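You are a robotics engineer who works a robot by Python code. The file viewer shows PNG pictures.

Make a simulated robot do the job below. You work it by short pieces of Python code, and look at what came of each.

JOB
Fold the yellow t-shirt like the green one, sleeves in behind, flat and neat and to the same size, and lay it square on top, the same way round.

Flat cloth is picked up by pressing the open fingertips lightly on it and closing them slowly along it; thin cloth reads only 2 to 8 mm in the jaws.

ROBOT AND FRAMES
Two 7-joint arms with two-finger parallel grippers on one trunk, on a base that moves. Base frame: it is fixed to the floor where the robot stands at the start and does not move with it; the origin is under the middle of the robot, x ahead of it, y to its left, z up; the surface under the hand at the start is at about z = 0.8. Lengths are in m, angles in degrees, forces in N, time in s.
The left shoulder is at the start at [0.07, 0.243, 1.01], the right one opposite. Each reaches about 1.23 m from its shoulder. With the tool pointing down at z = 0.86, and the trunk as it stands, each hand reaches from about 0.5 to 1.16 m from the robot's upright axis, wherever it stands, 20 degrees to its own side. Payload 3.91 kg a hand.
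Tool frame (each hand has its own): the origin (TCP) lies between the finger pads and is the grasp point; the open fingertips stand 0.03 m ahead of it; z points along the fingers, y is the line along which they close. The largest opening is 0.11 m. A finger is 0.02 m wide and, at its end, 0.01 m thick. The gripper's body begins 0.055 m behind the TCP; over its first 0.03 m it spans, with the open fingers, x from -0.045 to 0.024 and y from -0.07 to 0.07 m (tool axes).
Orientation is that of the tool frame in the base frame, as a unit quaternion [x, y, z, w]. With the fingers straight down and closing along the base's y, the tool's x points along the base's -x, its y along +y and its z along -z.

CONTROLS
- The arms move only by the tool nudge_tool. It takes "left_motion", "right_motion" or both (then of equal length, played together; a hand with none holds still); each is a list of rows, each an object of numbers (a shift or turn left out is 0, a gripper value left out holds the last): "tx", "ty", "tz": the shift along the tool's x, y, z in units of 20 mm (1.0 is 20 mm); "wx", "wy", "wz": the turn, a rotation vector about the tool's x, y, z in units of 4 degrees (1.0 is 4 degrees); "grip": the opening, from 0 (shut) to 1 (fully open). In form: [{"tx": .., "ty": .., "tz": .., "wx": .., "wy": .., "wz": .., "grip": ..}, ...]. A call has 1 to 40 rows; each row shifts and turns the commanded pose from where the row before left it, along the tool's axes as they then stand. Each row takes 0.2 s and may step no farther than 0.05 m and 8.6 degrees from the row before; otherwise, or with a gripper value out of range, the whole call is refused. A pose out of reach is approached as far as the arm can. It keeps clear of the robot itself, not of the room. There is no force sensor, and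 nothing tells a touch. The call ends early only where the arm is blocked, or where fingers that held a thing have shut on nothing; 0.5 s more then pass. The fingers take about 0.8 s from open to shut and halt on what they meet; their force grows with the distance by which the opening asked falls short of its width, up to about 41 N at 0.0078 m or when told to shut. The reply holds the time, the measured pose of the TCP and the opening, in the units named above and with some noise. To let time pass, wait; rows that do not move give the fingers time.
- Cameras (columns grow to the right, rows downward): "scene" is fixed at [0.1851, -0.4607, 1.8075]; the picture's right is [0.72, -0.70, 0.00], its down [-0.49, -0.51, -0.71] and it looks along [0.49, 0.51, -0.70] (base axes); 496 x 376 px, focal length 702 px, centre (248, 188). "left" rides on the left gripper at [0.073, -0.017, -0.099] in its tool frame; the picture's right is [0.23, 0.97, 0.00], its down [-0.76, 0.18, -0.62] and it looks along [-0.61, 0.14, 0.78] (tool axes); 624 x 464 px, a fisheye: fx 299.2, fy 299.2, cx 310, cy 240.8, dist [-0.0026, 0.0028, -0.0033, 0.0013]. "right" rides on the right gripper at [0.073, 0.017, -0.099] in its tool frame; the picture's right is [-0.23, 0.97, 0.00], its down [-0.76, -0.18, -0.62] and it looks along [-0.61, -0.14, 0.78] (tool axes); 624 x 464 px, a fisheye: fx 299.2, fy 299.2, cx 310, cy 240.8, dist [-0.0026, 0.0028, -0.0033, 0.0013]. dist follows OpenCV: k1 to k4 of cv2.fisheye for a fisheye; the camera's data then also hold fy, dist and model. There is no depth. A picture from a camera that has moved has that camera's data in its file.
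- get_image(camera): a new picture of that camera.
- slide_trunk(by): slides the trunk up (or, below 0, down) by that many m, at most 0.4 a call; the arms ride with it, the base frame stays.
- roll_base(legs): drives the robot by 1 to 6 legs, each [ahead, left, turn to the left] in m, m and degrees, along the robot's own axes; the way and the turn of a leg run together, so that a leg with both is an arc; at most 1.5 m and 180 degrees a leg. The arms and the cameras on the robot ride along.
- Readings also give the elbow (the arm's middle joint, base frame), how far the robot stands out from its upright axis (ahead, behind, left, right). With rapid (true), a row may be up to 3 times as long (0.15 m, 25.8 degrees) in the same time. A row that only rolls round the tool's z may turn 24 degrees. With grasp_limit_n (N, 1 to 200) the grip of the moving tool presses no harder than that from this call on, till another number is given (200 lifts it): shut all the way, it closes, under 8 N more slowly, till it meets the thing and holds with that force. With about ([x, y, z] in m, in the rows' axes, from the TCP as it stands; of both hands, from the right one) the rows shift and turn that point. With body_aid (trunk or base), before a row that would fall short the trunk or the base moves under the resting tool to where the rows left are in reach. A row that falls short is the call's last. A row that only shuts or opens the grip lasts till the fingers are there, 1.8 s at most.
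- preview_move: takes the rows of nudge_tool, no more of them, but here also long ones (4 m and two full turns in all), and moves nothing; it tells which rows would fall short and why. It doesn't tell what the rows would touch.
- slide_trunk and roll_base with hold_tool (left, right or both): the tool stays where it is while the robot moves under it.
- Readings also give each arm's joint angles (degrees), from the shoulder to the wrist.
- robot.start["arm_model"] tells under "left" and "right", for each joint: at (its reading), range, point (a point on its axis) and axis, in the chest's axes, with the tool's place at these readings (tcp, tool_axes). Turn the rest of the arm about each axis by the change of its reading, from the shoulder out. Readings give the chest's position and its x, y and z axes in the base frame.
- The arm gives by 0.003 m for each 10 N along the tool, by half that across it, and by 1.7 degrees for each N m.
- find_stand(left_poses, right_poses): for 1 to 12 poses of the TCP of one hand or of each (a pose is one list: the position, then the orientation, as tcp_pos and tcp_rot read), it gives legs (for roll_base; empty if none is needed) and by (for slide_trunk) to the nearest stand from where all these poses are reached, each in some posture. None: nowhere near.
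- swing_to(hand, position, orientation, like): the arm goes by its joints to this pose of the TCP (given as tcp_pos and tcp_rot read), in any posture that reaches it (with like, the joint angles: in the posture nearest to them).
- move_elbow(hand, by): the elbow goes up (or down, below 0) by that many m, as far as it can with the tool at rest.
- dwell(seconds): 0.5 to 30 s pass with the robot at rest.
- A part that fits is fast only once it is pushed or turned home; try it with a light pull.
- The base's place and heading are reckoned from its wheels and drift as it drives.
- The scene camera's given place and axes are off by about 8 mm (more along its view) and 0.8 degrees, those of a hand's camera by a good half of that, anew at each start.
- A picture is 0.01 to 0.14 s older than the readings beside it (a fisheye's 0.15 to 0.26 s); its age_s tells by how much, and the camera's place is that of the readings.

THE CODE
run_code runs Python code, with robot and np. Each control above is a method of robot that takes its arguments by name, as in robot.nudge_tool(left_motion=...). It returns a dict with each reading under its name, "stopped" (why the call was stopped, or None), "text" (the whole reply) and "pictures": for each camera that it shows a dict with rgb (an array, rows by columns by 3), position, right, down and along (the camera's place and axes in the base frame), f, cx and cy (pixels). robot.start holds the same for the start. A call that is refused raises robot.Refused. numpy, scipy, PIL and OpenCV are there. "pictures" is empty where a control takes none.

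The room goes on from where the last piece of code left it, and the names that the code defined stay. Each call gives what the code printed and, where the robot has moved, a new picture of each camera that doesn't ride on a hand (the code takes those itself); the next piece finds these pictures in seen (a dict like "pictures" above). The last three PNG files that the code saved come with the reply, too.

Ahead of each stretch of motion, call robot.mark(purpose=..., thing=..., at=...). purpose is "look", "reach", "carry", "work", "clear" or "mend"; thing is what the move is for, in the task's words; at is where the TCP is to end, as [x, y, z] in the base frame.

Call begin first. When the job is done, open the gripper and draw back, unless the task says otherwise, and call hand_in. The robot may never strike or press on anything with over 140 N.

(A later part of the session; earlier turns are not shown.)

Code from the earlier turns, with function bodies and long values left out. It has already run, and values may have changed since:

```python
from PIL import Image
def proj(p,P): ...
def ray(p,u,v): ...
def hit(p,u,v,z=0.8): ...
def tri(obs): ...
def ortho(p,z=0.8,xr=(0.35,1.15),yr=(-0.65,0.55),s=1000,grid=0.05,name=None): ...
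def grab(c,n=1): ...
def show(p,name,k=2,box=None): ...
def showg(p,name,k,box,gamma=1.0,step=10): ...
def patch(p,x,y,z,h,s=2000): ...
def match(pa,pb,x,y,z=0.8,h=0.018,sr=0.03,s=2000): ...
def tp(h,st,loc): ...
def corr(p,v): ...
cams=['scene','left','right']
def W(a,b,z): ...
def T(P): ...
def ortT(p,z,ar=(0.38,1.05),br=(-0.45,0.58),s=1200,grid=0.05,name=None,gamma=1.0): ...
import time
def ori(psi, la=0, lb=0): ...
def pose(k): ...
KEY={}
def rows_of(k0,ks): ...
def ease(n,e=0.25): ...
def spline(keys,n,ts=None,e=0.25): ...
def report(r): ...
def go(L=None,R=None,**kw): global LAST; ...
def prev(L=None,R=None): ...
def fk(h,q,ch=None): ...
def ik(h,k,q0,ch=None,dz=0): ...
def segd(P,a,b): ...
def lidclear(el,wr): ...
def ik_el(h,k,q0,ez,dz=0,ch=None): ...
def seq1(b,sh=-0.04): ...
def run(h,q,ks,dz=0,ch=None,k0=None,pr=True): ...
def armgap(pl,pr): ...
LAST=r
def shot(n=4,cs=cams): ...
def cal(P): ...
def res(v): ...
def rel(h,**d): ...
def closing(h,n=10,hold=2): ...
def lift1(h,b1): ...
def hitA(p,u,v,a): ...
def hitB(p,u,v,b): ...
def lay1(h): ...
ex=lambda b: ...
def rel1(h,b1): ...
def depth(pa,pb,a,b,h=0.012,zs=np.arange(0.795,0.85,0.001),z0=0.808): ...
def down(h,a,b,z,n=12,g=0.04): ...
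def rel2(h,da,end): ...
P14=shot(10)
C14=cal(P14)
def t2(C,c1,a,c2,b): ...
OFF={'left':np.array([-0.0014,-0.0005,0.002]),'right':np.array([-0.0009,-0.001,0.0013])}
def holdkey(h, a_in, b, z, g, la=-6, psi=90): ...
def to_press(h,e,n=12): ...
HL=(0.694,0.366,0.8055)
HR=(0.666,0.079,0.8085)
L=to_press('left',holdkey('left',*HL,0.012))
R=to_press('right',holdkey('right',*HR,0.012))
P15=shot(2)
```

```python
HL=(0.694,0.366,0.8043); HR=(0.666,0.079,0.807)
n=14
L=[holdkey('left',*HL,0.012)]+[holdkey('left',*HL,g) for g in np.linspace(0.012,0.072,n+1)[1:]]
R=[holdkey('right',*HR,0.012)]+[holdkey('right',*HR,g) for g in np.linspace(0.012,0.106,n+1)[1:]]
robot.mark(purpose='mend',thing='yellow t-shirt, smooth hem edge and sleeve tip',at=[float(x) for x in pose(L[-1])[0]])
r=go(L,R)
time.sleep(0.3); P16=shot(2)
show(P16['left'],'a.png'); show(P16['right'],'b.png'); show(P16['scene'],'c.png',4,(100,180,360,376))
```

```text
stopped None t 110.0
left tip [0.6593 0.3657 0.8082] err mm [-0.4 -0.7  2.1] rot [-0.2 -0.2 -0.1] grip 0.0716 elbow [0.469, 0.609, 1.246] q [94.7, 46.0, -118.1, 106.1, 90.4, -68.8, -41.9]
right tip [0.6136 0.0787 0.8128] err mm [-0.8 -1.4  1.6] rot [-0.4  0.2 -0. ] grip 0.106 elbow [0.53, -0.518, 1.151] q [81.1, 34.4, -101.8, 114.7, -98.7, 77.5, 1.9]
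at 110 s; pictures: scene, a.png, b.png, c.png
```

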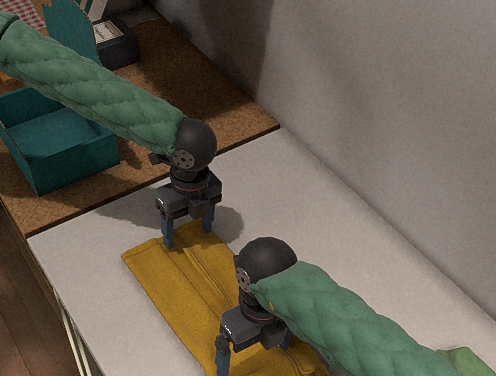

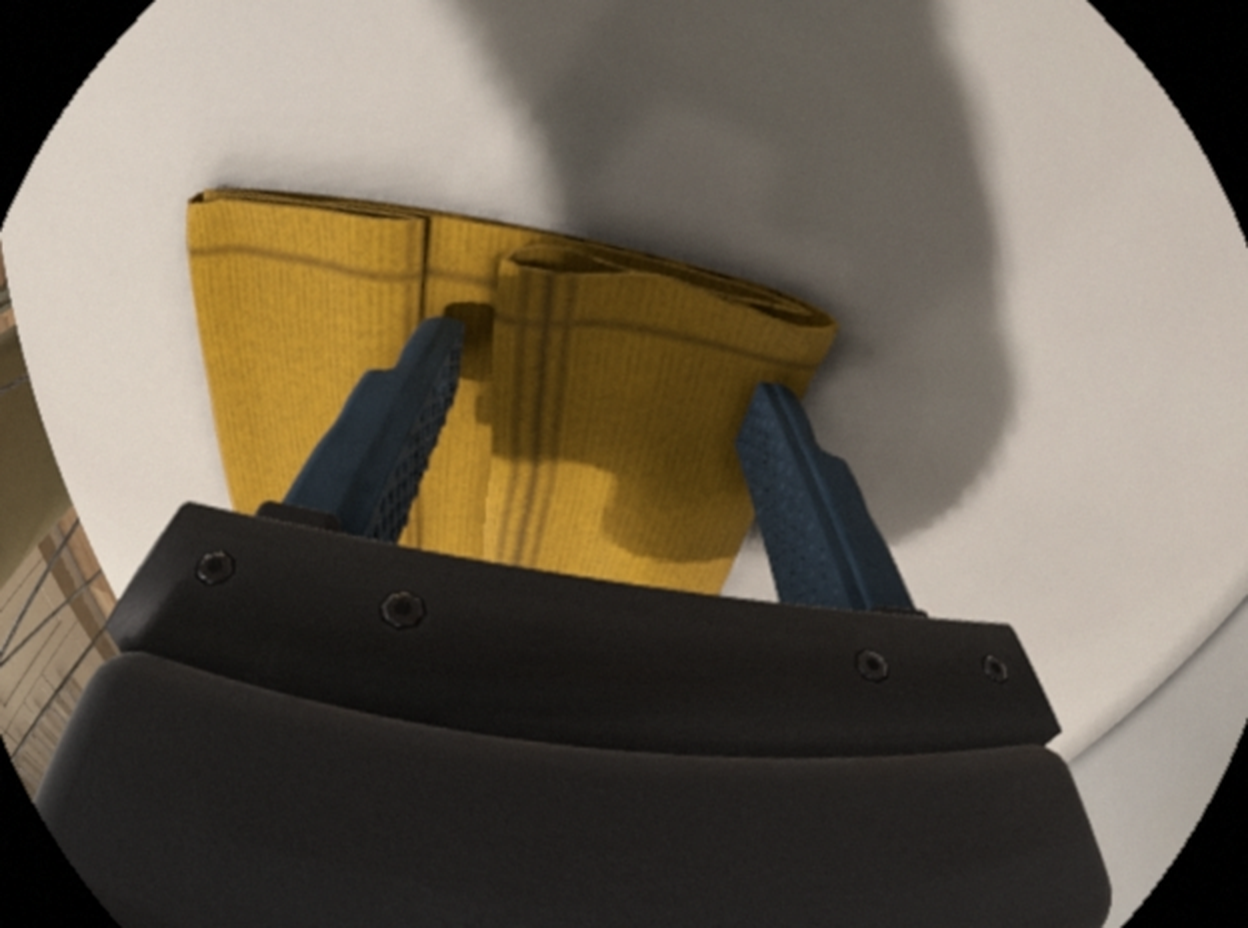

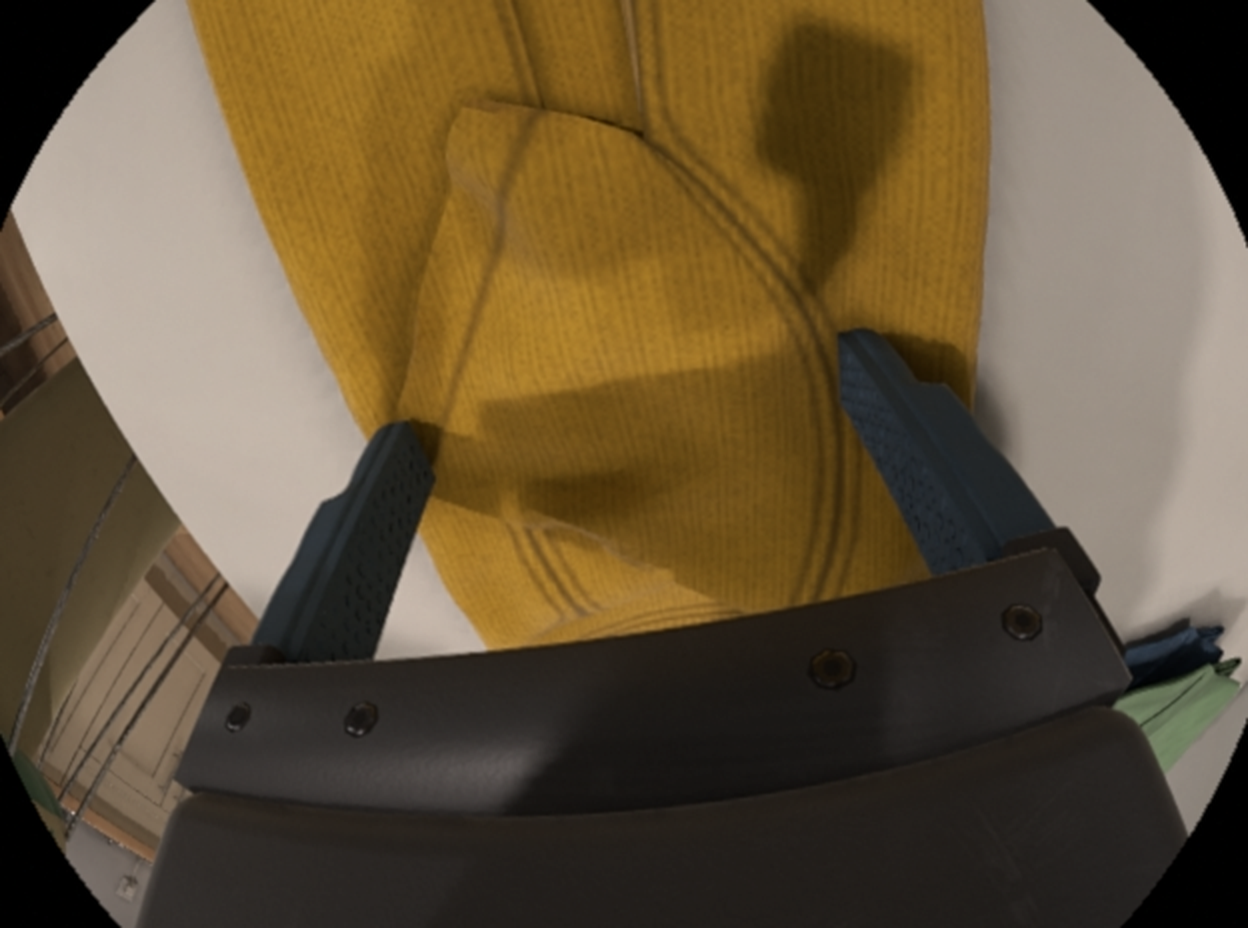

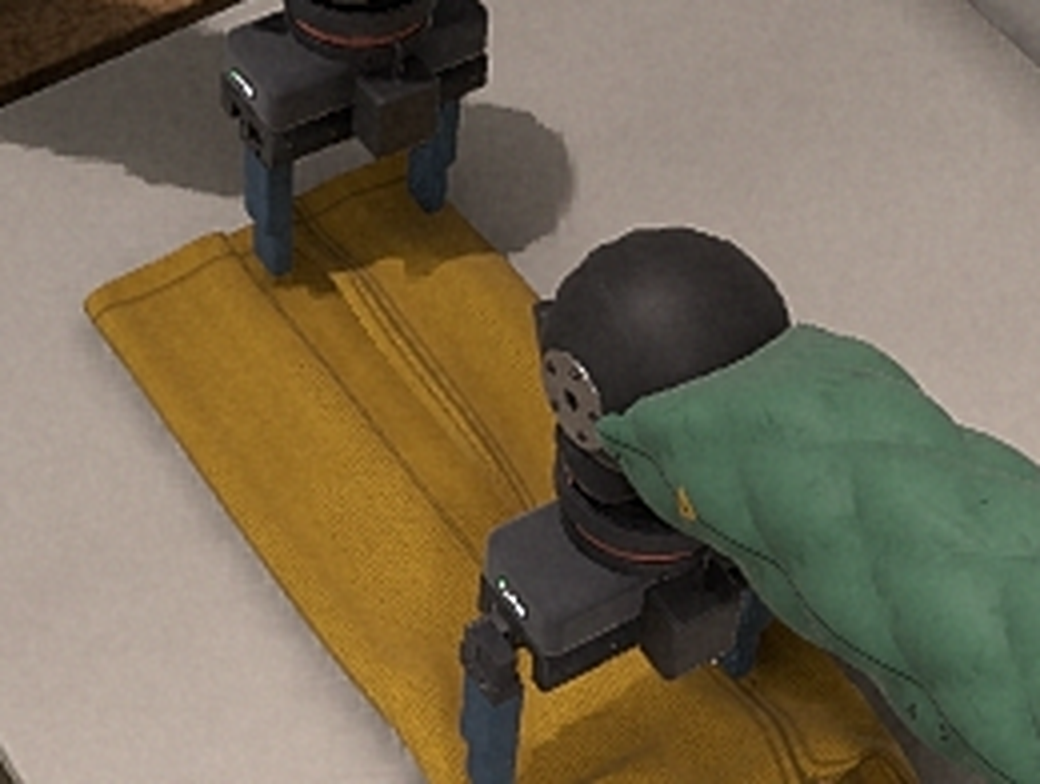

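```python
S16=LAST
def shifted(ch,da,db):
    c=dict(ch); c['chest position']=np.array(ch['chest position'])+W(da,db,0); return c
g=0.04
LS=[[0.62,0.37,0.90,110,0,0,g],[0.545,0.372,0.805,180,8,0,g],[0.545,0.19,1.0,180,8,10,g],[0.545,0.0,0.83,180,8,36,g],[0.545,-0.04,0.88,180,8,25,g],[0.545,0.19,0.805,180,8,0,g],[0.735,-0.07,1.09,180,12,15,g],[0.735,-0.28,0.855,180,12,44,g],[0.735,-0.33,0.90,180,12,40,g]]
RS=[[0.64,0.12,0.92,70,0,0,g],[0.697,0.372,0.805,0,0,0,g],[0.697,0.19,1.0,0,0,10,g],[0.697,0.0,0.83,0,0,36,g],[0.697,-0.04,0.88,0,0,25,g],[0.697,0.19,0.805,0,0,0,g],[0.892,-0.07,1.09,0,12,15,g],[0.892,-0.28,0.855,0,12,44,g],[0.892,-0.33,0.90,0,12,40,g]]
for da,db in [(0,-0.12),(0.0,-0.18)]:
    ch=shifted(S16,da,db); print(da,db)
    _,ol=run('left',np.array(S16['left_joint angles']),LS,0,ch); _,orr=run('right',np.array(S16['right_joint angles']),RS,0,ch)
    print([round(float(armgap(a,b)),3) for a,b in zip(ol,orr)])
def pl(k): p,R=pose(k); return [float(x) for x in np.r_[p,R.as_quat()]]
print(robot.find_stand(left_poses=[pl(k) for k in LS[1:]],right_poses=[pl(k) for k in RS[1:]])['text'])
```

```text
0 -0.12
left [ 102.   61. -118.  111.   89.  -72.  -32.] 0.0 el [0.22 0.64 1.27] wr [0.62 0.37 1.12] lid 0.182
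left [  93.   69. -119.  121.   71.  -61.   46.] 0.0 el [0.16 0.66 1.22] wr [0.51 0.37 1.02] lid 0.215
left [ 106.   52. -110.  133.   81.  -84.   71.] 0.0 el [0.3  0.59 1.32] wr [0.51 0.15 1.21] lid 0.332
left [  92.   13. -119.  118.   75. -101.  100.] 0.0 el [0.54 0.32 1.23] wr [ 0.52 -0.13  1.01] lid 0.396
left [  94.   15. -112.  121.   77.  -96.   98.] 0.0 el [0.53 0.34 1.25] wr [ 0.52 -0.13  1.08] lid 0.4
left [  90.   53. -117.  127.   65.  -66.   70.] 0.0 el [0.3  0.6  1.22] wr [0.51 0.19 1.02] lid 0.272
left [ 107.   15. -102.  102.   89.  -91.   75.] 0.0 el [0.51 0.33 1.38] wr [ 0.69 -0.13  1.3 ] lid 0.477
left [  92.  -22. -120.   67.   85. -104.   82.] 0.0 el [ 0.55 -0.01  1.23] wr [ 0.7  -0.43  1.01] lid 0.696
left [  90.  -23. -110.   65.   79. -109.   80.] 0.0 el [ 0.55 -0.02  1.22] wr [ 0.7  -0.47  1.06] lid 0.715
right [ 87.  18. -96. 103. -95.  84.  26.] 0.0 el [ 0.66 -0.38  1.2 ] wr [0.64 0.12 1.14] lid 0.435
right [ 77. -12. -96.  58. -99.  81.  82.] 0.0 el [ 0.59 -0.11  1.11] wr [0.7  0.37 1.03] lid 0.179
right [ 86.  15. -86.  94. -94.  83.  90.] 0.0 el [ 0.66 -0.35  1.19] wr [0.7  0.15 1.22] lid 0.432
right [  66.   43.  -85.  110. -101.   51.   74.] 0.0 el [ 0.56 -0.61  1.06] wr [ 0.7  -0.13  1.01] lid 0.674
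right [  73.   44.  -86.  113. -100.   63.   78.] 0.0 el [ 0.57 -0.62  1.11] wr [ 0.7  -0.13  1.08] lid 0.68
right [  77.   10.  -95.   85. -103.   82.   88.] 0.0 el [ 0.64 -0.3   1.1 ] wr [0.7  0.19 1.03] lid 0.357
right [ 89.  38. -81.  94. -95.  79.  64.] 0.0 el [ 0.61 -0.56  1.23] wr [ 0.85 -0.13  1.3 ] lid 0.746
right [ 60.  59. -72.  91. -71.  49.  21.] 0.0 el [ 0.47 -0.73  1.09] wr [ 0.86 -0.43  1.01] lid 0.999
right [ 63.  63. -72.  93. -72.  54.  24.] 0.0 el [ 0.45 -0.76  1.12] wr [ 0.86 -0.47  1.06] lid 1.038
[0.251, 0.175, 0.175, 0.171, 0.173, 0.175, 0.143, 0.105, 0.1]
0.0 -0.18
left [ 102.   65. -118.  108.   90.  -73.  -39.] 0.0 el [0.19 0.59 1.27] wr [0.62 0.37 1.12] lid 0.187
left [  94.   73. -120.  117.   74.  -60.   38.] 0.0 el [0.12 0.61 1.23] wr [0.51 0.37 1.02] lid 0.216
left [ 107.   58. -112.  132.   80.  -84.   63.] 0.0 el [0.24 0.56 1.31] wr [0.51 0.15 1.21] lid 0.369
left [  92.   20. -120.  121.   71. -101.   97.] 0.0 el [0.51 0.32 1.23] wr [ 0.52 -0.13  1.01] lid 0.398
left [  94.   22. -113.  124.   74.  -96.   95.] 0.0 el [0.5  0.34 1.25] wr [ 0.52 -0.13  1.08] lid 0.403
left [  91.   59. -118.  126.   66.  -64.   62.] 0.0 el [0.25 0.57 1.22] wr [0.51 0.19 1.02] lid 0.301
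left [ 108.   21. -103.  105.   88.  -90.   73.] 0.0 el [0.49 0.32 1.38] wr [ 0.69 -0.13  1.3 ] lid 0.482
left [  93.  -16. -119.   75.   83. -104.   84.] 0.0 el [ 0.56 -0.01  1.24] wr [ 0.7  -0.43  1.01] lid 0.697
left [  95.  -18. -115.   73.   85. -104.   83.] 0.0 el [ 0.56 -0.03  1.26] wr [ 0.7  -0.47  1.06] lid 0.73
right [ 86.  12. -95.  97. -94.  84.  26.] 0.0 el [ 0.66 -0.38  1.19] wr [0.64 0.12 1.14] lid 0.435
right [ 77. -20. -96.  44. -98.  80.  77.] 0.0 el [ 0.55 -0.1   1.11] wr [0.7  0.37 1.03] lid 0.179
right [ 86.   8. -87.  87. -94.  83.  89.] 0.0 el [ 0.65 -0.35  1.2 ] wr [0.7  0.15 1.22] lid 0.432
right [  67.   36.  -85.  107. -104.   51.   78.] 0.0 el [ 0.58 -0.61  1.05] wr [ 0.7  -0.13  1.01] lid 0.674
right [  73.   38.  -86.  110. -101.   63.   82.] 0.0 el [ 0.6  -0.62  1.1 ] wr [ 0.7  -0.13  1.08] lid 0.68
right [  77.    3.  -95.   78. -102.   82.   87.] 0.0 el [ 0.63 -0.3   1.11] wr [0.7  0.19 1.03] lid 0.357
right [ 90.  33. -82.  90. -96.  79.  67.] 0.0 el [ 0.63 -0.57  1.23] wr [ 0.85 -0.13  1.3 ] lid 0.746
right [ 61.  55. -73.  92. -76.  47.  28.] 0.0 el [ 0.49 -0.76  1.08] wr [ 0.86 -0.43  1.01] lid 0.999
right [ 64.  59. -73.  94. -77.  52.  30.] 0.0 el [ 0.47 -0.79  1.11] wr [ 0.86 -0.47  1.06] lid 1.038
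[0.251, 0.175, 0.175, 0.171, 0.173, 0.175, 0.145, 0.114, 0.11]
legs: [[0.075, -0.15, 0.0]]
by: -0.4
at 110 s; pictures: scene
```

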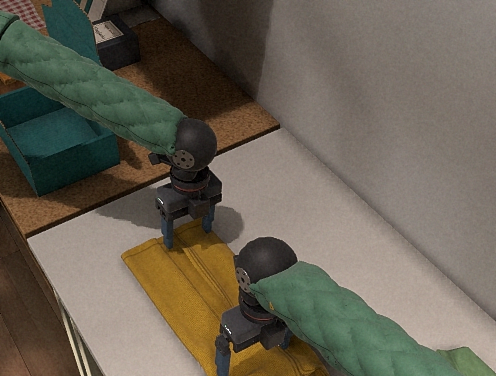

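```python
kl,kr=KEY['left'],KEY['right']
L=spline([kl,rel('left',dz=0.035,la=-4),[0.62,0.368,0.905,115,0,0,0.06]],9,[0,0.4,1])
R=spline([kr,rel('right',dz=0.04,la=-4),[0.63,0.115,0.93,78,0,0,0.08]],9,[0,0.4,1])
robot.mark(purpose='reach',thing='yellow t-shirt, hem corners',at=[float(x) for x in pose([0.697,0.372,0.805,0,0,0,0])[0]])
r=go(L,R)
time.sleep(0.3); P17=shot(4); C17=cal(P17)
show(P17['left'],'a.png'); show(P17['right'],'b.png')
def three(C,z,ar,br,name,s=2000,cs=cams,vert=True,grid=0.05):
    ims=[ortT(C[c],z,ar=ar,br=br,s=s,gamma=0.8,grid=grid) for c in cs]; n=len(ims)
    o=Image.new('RGB',(ims[0].width*(1 if vert else n),ims[0].height*(n if vert else 1)))
    for i,im in enumerate(ims): o.paste(im,(0,i*im.height) if vert else (i*im.width,0))
    o.save(name)
three(C17,0.808,(0.5,0.75),(-0.1,0.45),'c.png')
```

```text
stopped None t 112.3
left tip [0.6192 0.3673 0.9065] err mm [-0.9 -0.5  1.5] rot [-0.1 -0.3  0.1] grip 0.0616 elbow [0.418, 0.654, 1.291] q [102.5, 52.9, -116.7, 117.8, 88.4, -71.4, -12.2]
right tip [0.6287 0.1139 0.9306] err mm [-1.3 -1.   0.6] rot [-0.1 -0.1 -0.1] grip 0.08 elbow [0.549, -0.495, 1.215] q [88.7, 31.7, -96.9, 116.6, -95.1, 83.6, 17.7]
at 112 s; pictures: scene, a.png, b.png, c.png
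```

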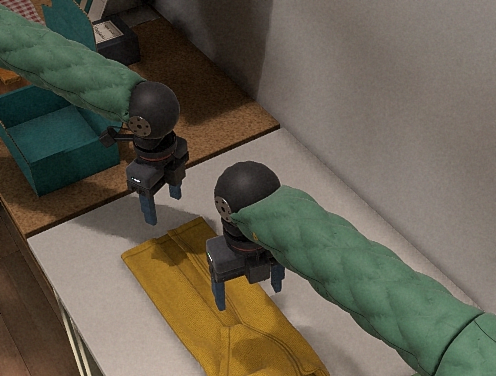

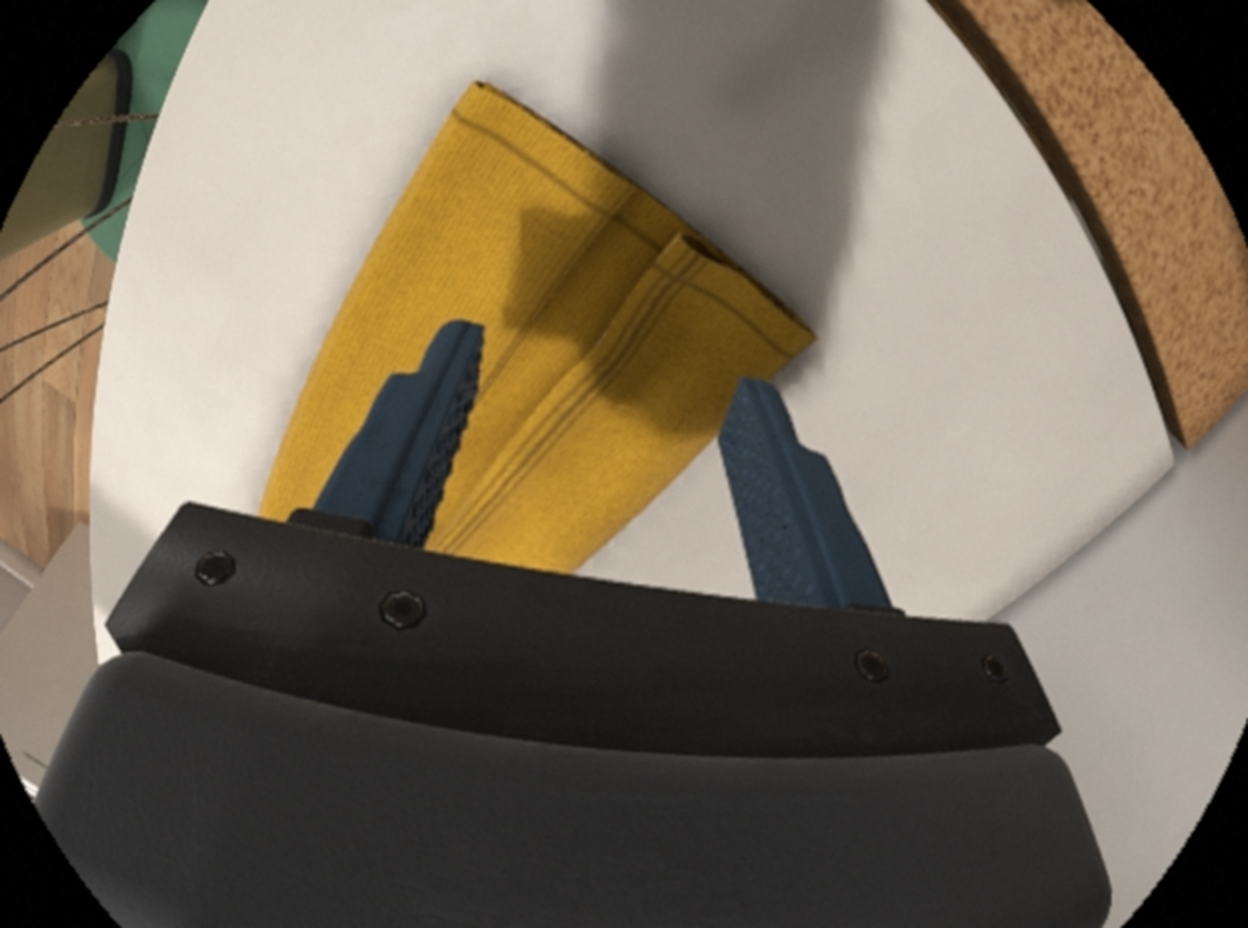

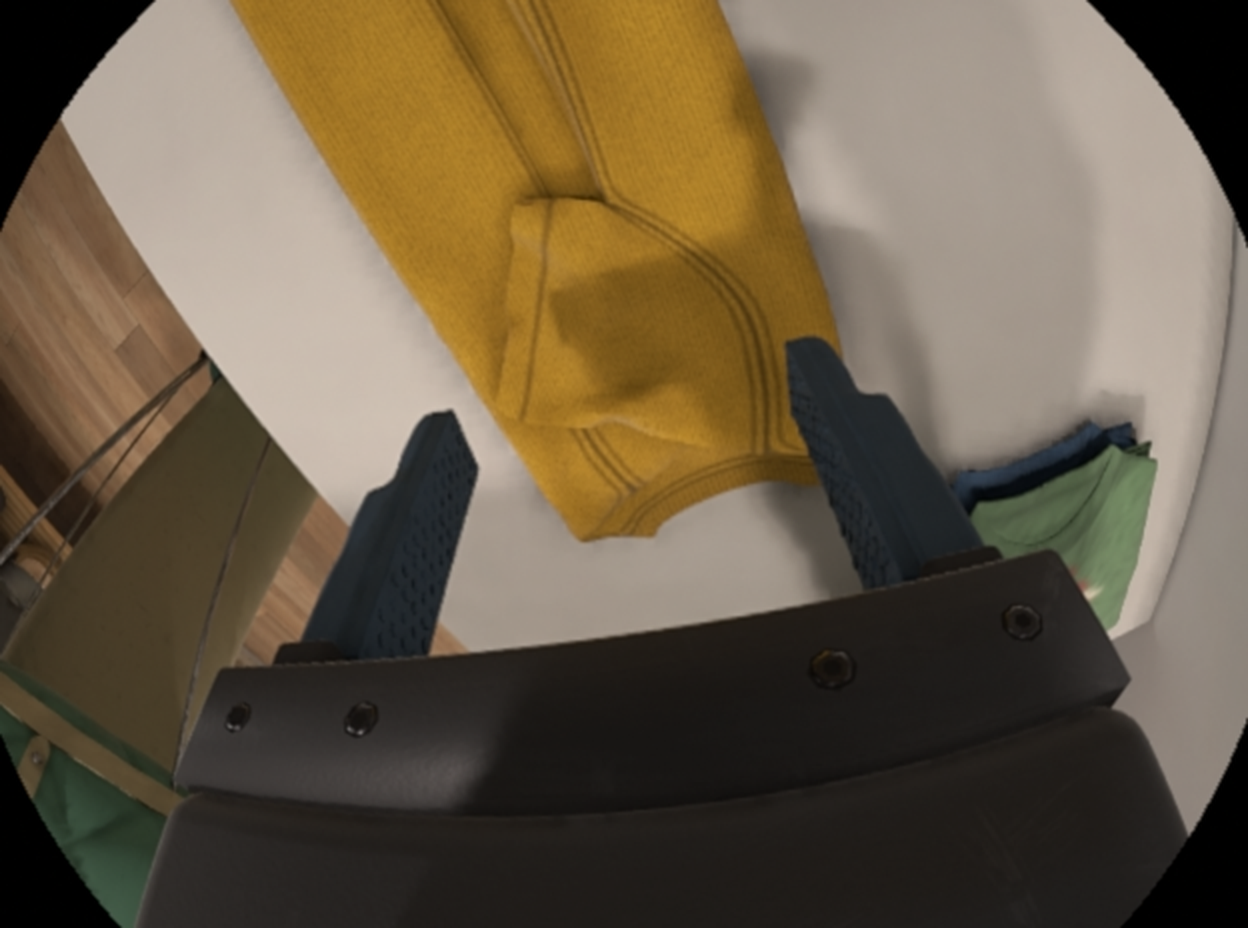

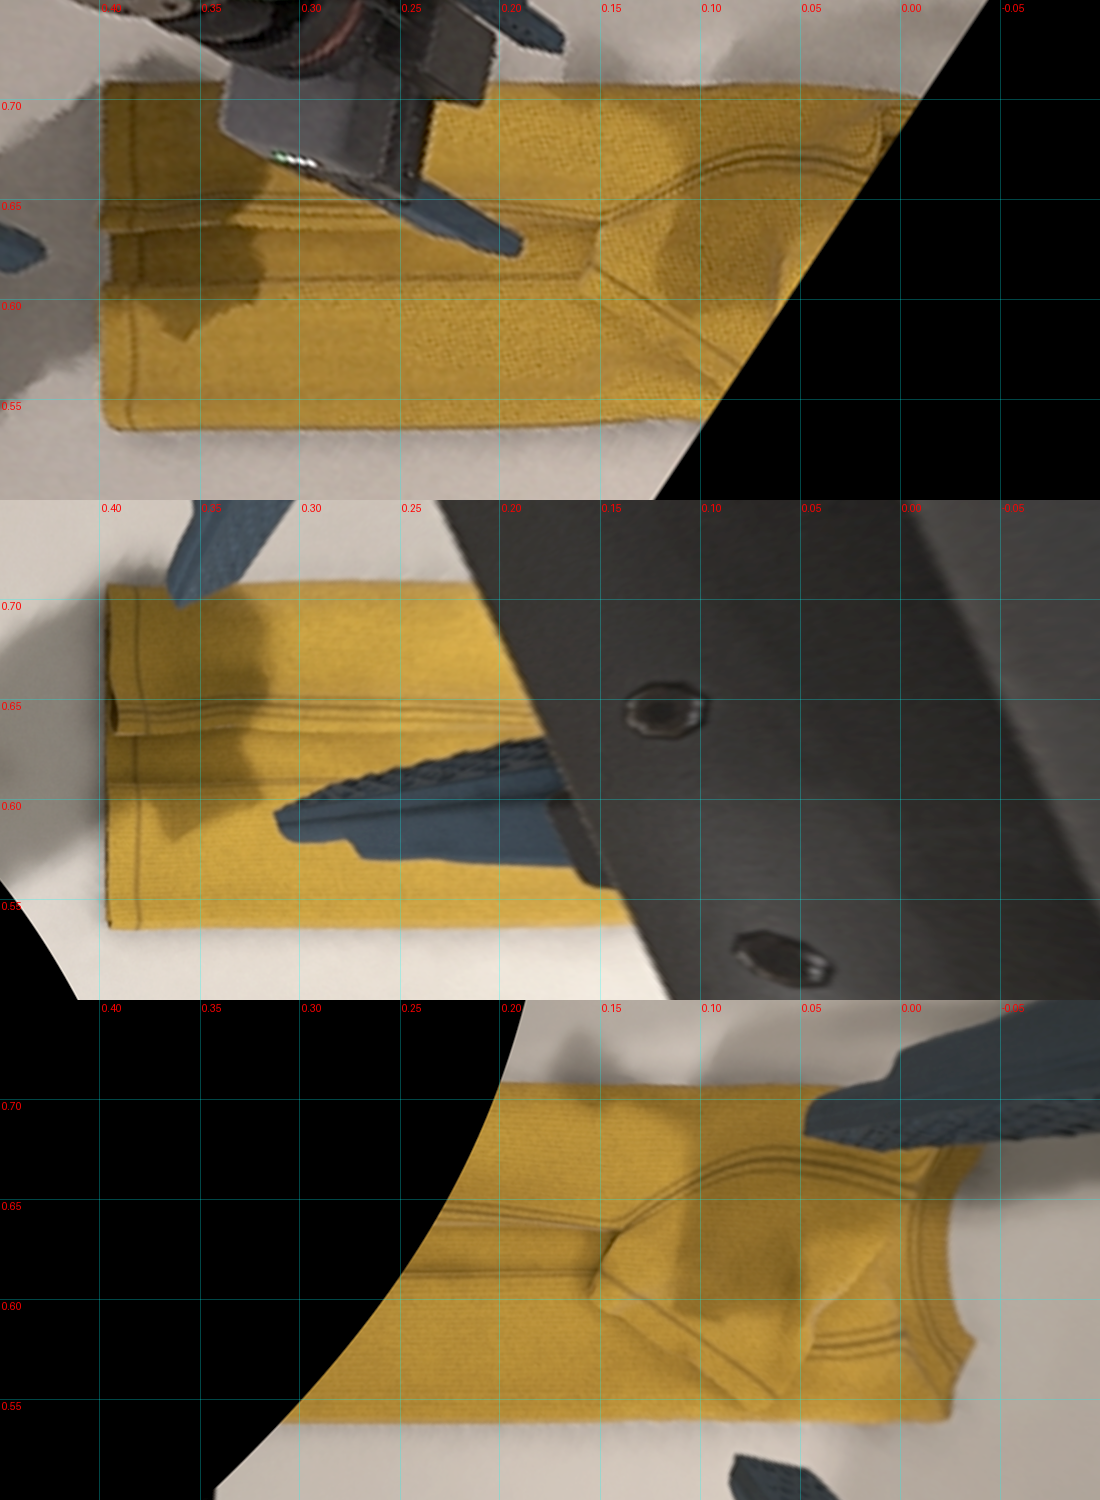

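```python
def K(h,a,b,z,psi,la=0,lb=0,g=0.0): return np.array([*(np.array([a,b,z])-OFF[h]),psi,la,lb,g])
def tail(e,dzs=(0.006,0.002,0)):
    out=[]
    for dz in dzs: x=e.copy(); x[2]+=dz; out.append(x)
    return out
eL=K('left',0.547,0.372,0.8025,180,g=0.04); eR=K('right',0.698,0.372,0.8025,0,g=0.04)
L=spline([KEY['left'],[0.56,0.372,0.895,158,0,0,0.045],[0.548,0.372,0.86,180,0,0,0.04],tail(eL,[0.016])[0]],18,[0,0.4,0.75,1])+tail(eL,(0.009,0.004,0))
R=spline([KEY['right'],[0.69,0.23,0.92,35,0,0,0.055],[0.70,0.355,0.87,2,0,0,0.04],tail(eR,[0.016])[0]],18,[0,0.4,0.75,1])+tail(eR,(0.009,0.004,0))
r=prev(L,R)
if 'every row' in r['text']:
    r=go(L,R)
    time.sleep(0.3); P18=shot(2)
    show(P18['left'],'a.png'); show(P18['right'],'b.png')
```

```text
every row is in reach
stopped None t 116.9
left tip [0.5476 0.3723 0.8046] err mm [-0.9 -0.3  4.1] rot [-0.2 -0.1  0.1] grip 0.0382 elbow [0.399, 0.673, 1.238] q [94.4, 56.1, -120.1, 122.9, 76.1, -66.7, 58.8]
right tip [0.6982 0.3725 0.8048] err mm [-0.7 -0.6  3.6] rot [ 0.2 -0.  -0.1] grip 0.04 elbow [0.602, -0.236, 1.126] q [79.4, 3.2, -97.7, 79.1, -99.4, 79.4, 87.8]
at 117 s; pictures: scene, a.png, b.png
```

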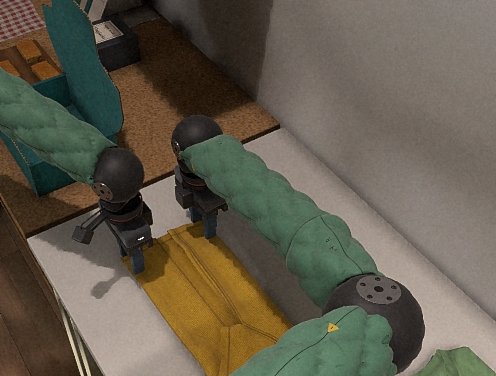

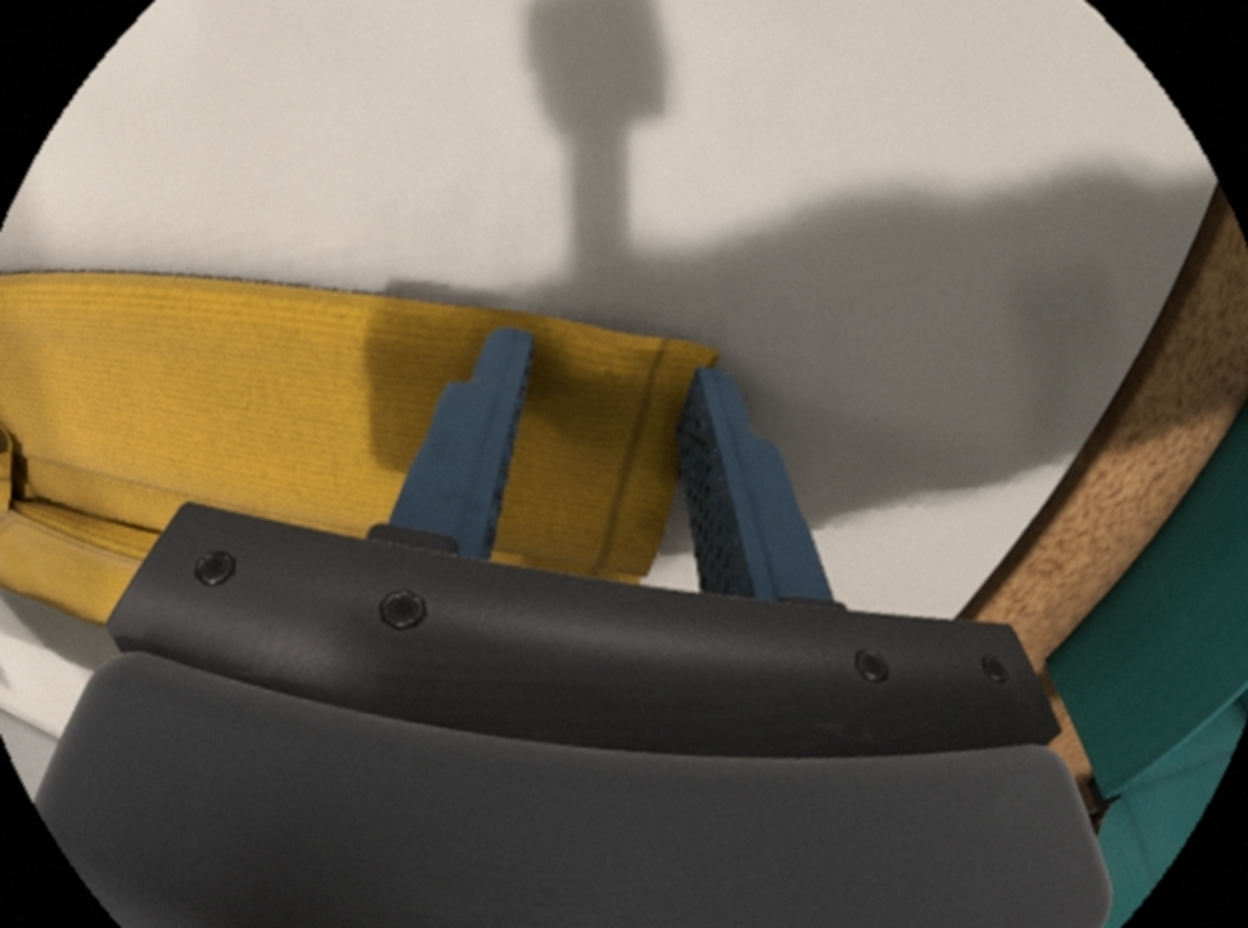

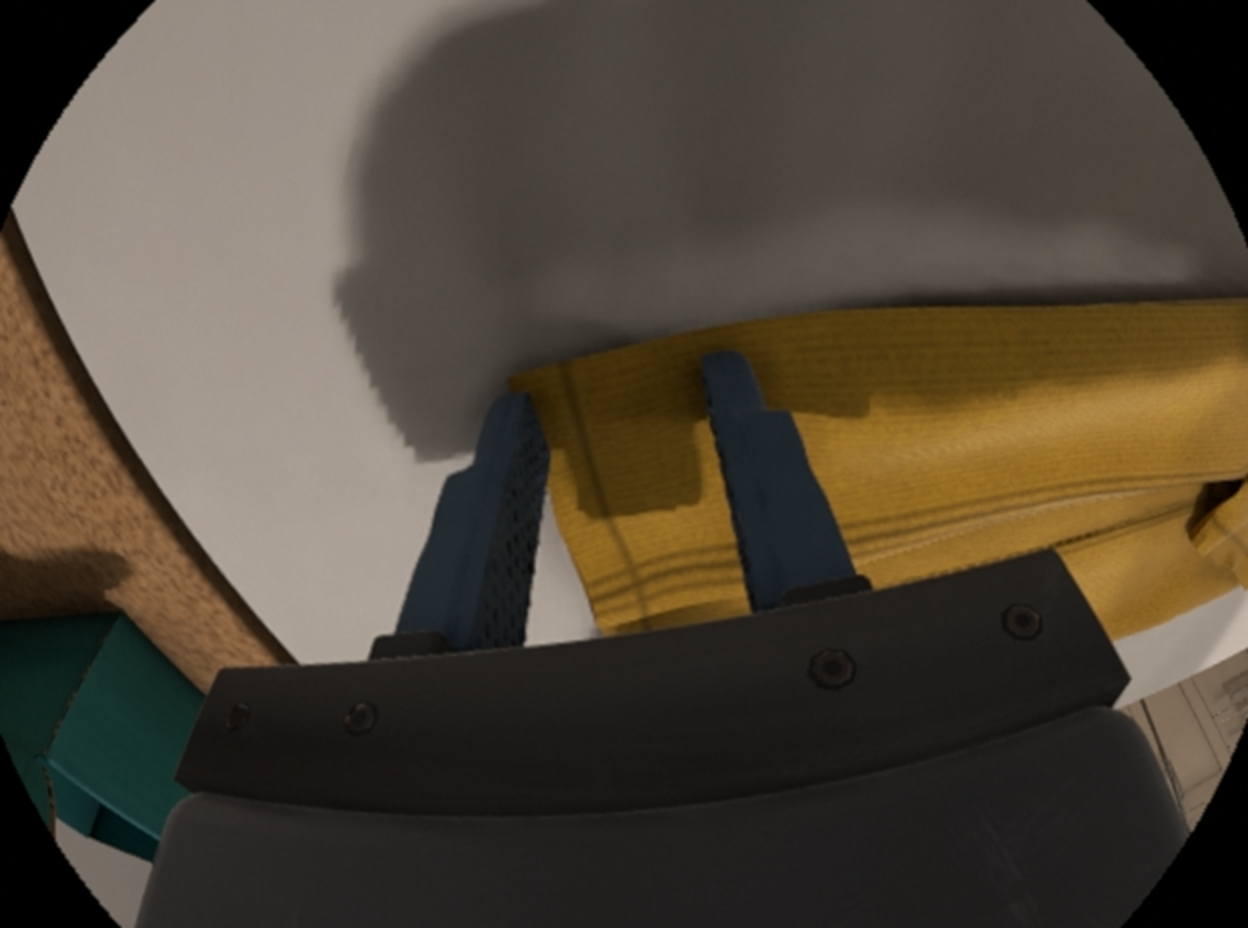

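```python
robot.mark(purpose='work',thing='yellow t-shirt, pinch the hem corners',at=[float(x) for x in pose(KEY['left'])[0]])
r=go(closing('left',8,1),closing('right',8,1))
time.sleep(0.3); P19=shot(2); C19=cal(P19)
show(P19['left'],'a.png'); show(P19['right'],'b.png')
ortT(C19['scene'],0.808,ar=(0.5,0.75),br=(-0.1,0.45),s=2000,name='c.png',gamma=0.8)
```

```text
stopped None t 125.2
left tip [0.5477 0.3715 0.8047] err mm [-0.9 -0.9  4.2] rot [ 0.2 -0.2  0.1] grip 0.007 elbow [0.398, 0.674, 1.238] q [94.5, 56.1, -120.3, 122.9, 76.4, -66.3, 58.5]
right tip [0.6979 0.3724 0.8049] err mm [-1.  -0.6  3.7] rot [-0.1 -0.1  0.2] grip 0.0065 elbow [0.602, -0.235, 1.1259] q [79.4, 3.1, -97.7, 78.9, -99.3, 79.7, 88.1]
at 125 s; pictures: scene, a.png, b.png, c.png
```

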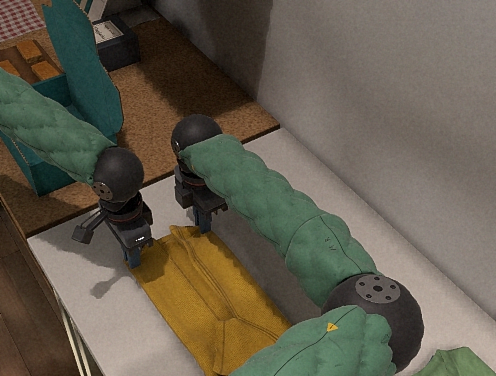

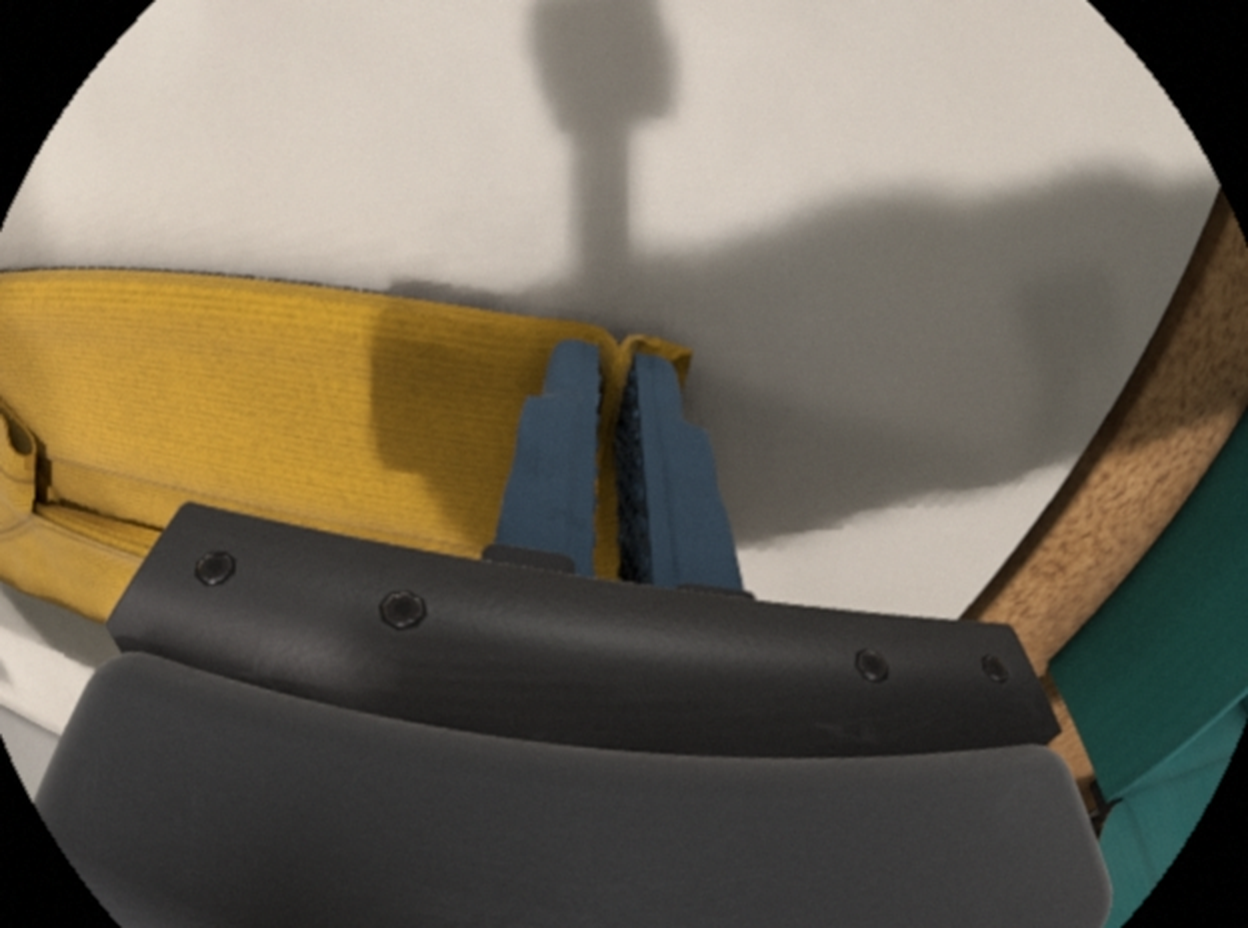

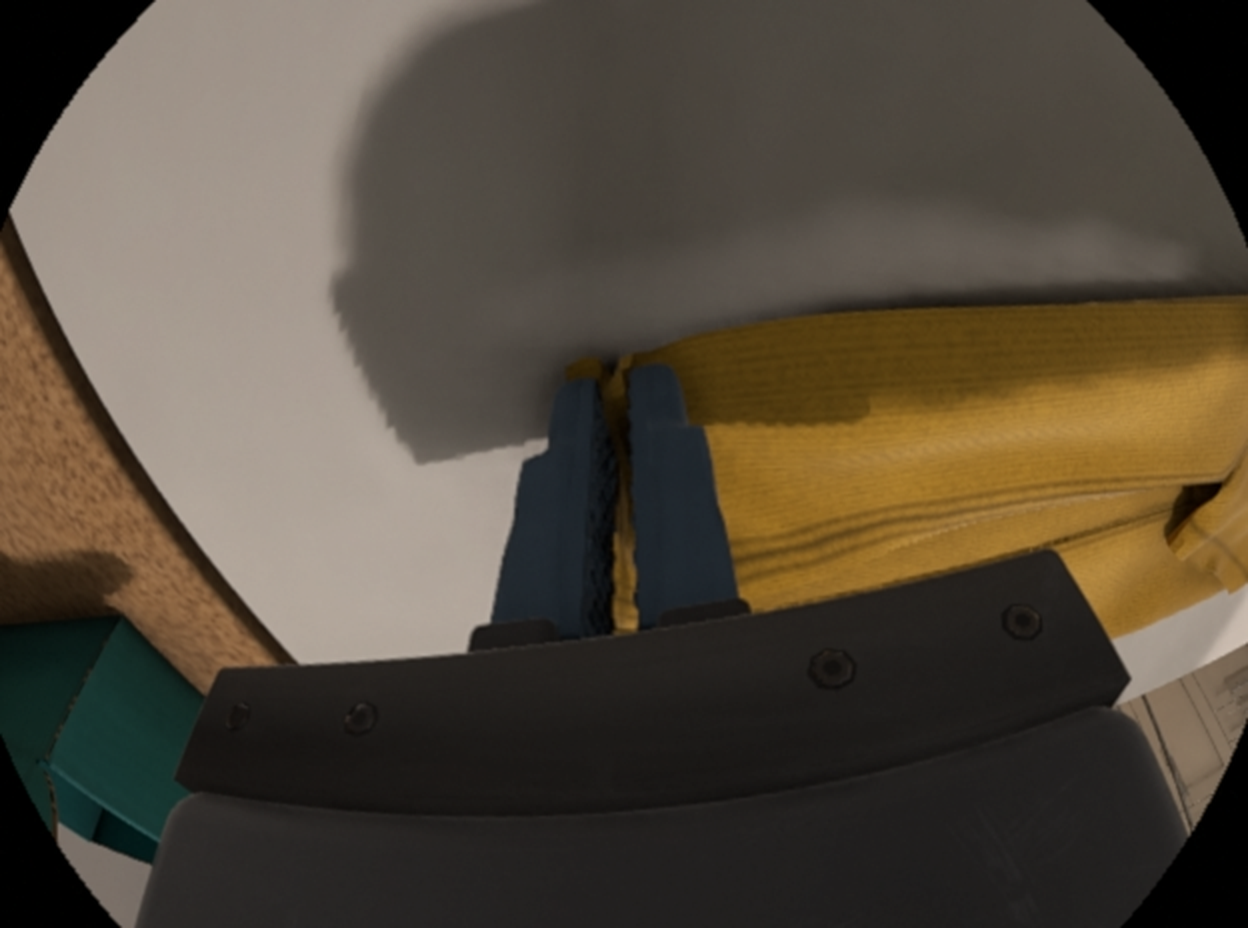

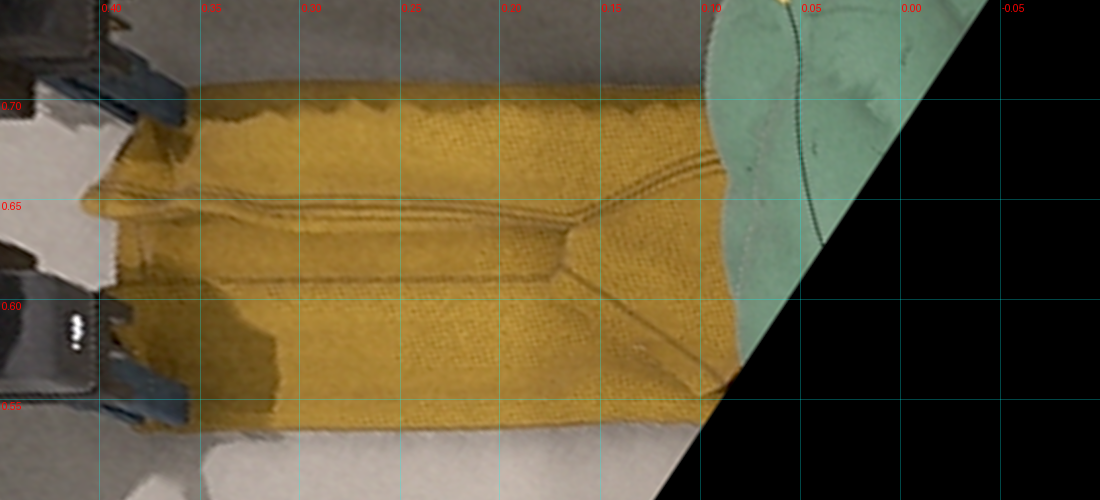

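```python
pts3=[(0.362,0.835,0),(0.333,0.88,0),(0.268,0.948,2),(0.19,0.984,8),(0.105,0.93,20),(0.05,0.868,31),(0.028,0.836,36)]
ts=[0,0.035,0.09,0.185,0.275,0.375,0.46,0.505]
def fold3(h,a,psi): return spline([KEY[h]]+[K(h,a,b,z,psi,0,lb) for b,z,lb in pts3],32,ts,e=0.15)
L=fold3('left',0.5465,180); R=fold3('right',0.6995,0)
r=prev(L,R)
if 'every row' in r['text']:
    robot.mark(purpose='work',thing='yellow t-shirt, fold in half',at=[float(x) for x in pose(L[-1])[0]])
    r=go(L,R)
    time.sleep(0.3); P20=shot(2); C20=cal(P20)
    show(P20['left'],'a.png'); show(P20['right'],'b.png')
    three(C20,0.82,(0.5,0.75),(-0.1,0.3),'c.png')
```

```text
every row is in reach
stopped None t 132.8
left tip [0.5472 0.0275 0.8356] err mm [-0.7 -1.   1.6] rot [-0.  -0.1  0.1] grip 0.0067 elbow [0.609, 0.218, 1.283] q [97.5, 0.8, -121.0, 110.4, 90.5, -94.2, 97.1]
right tip [0.6996 0.0273 0.8356] err mm [-0.8 -1.7  0.9] rot [ 0.1  0.1 -0.2] grip 0.0042 elbow [0.404, -0.648, 1.097] q [67.8, 52.4, -86.8, 114.6, -96.2, 48.3, 67.9]
at 133 s; pictures: scene, a.png, b.png, c.png
```

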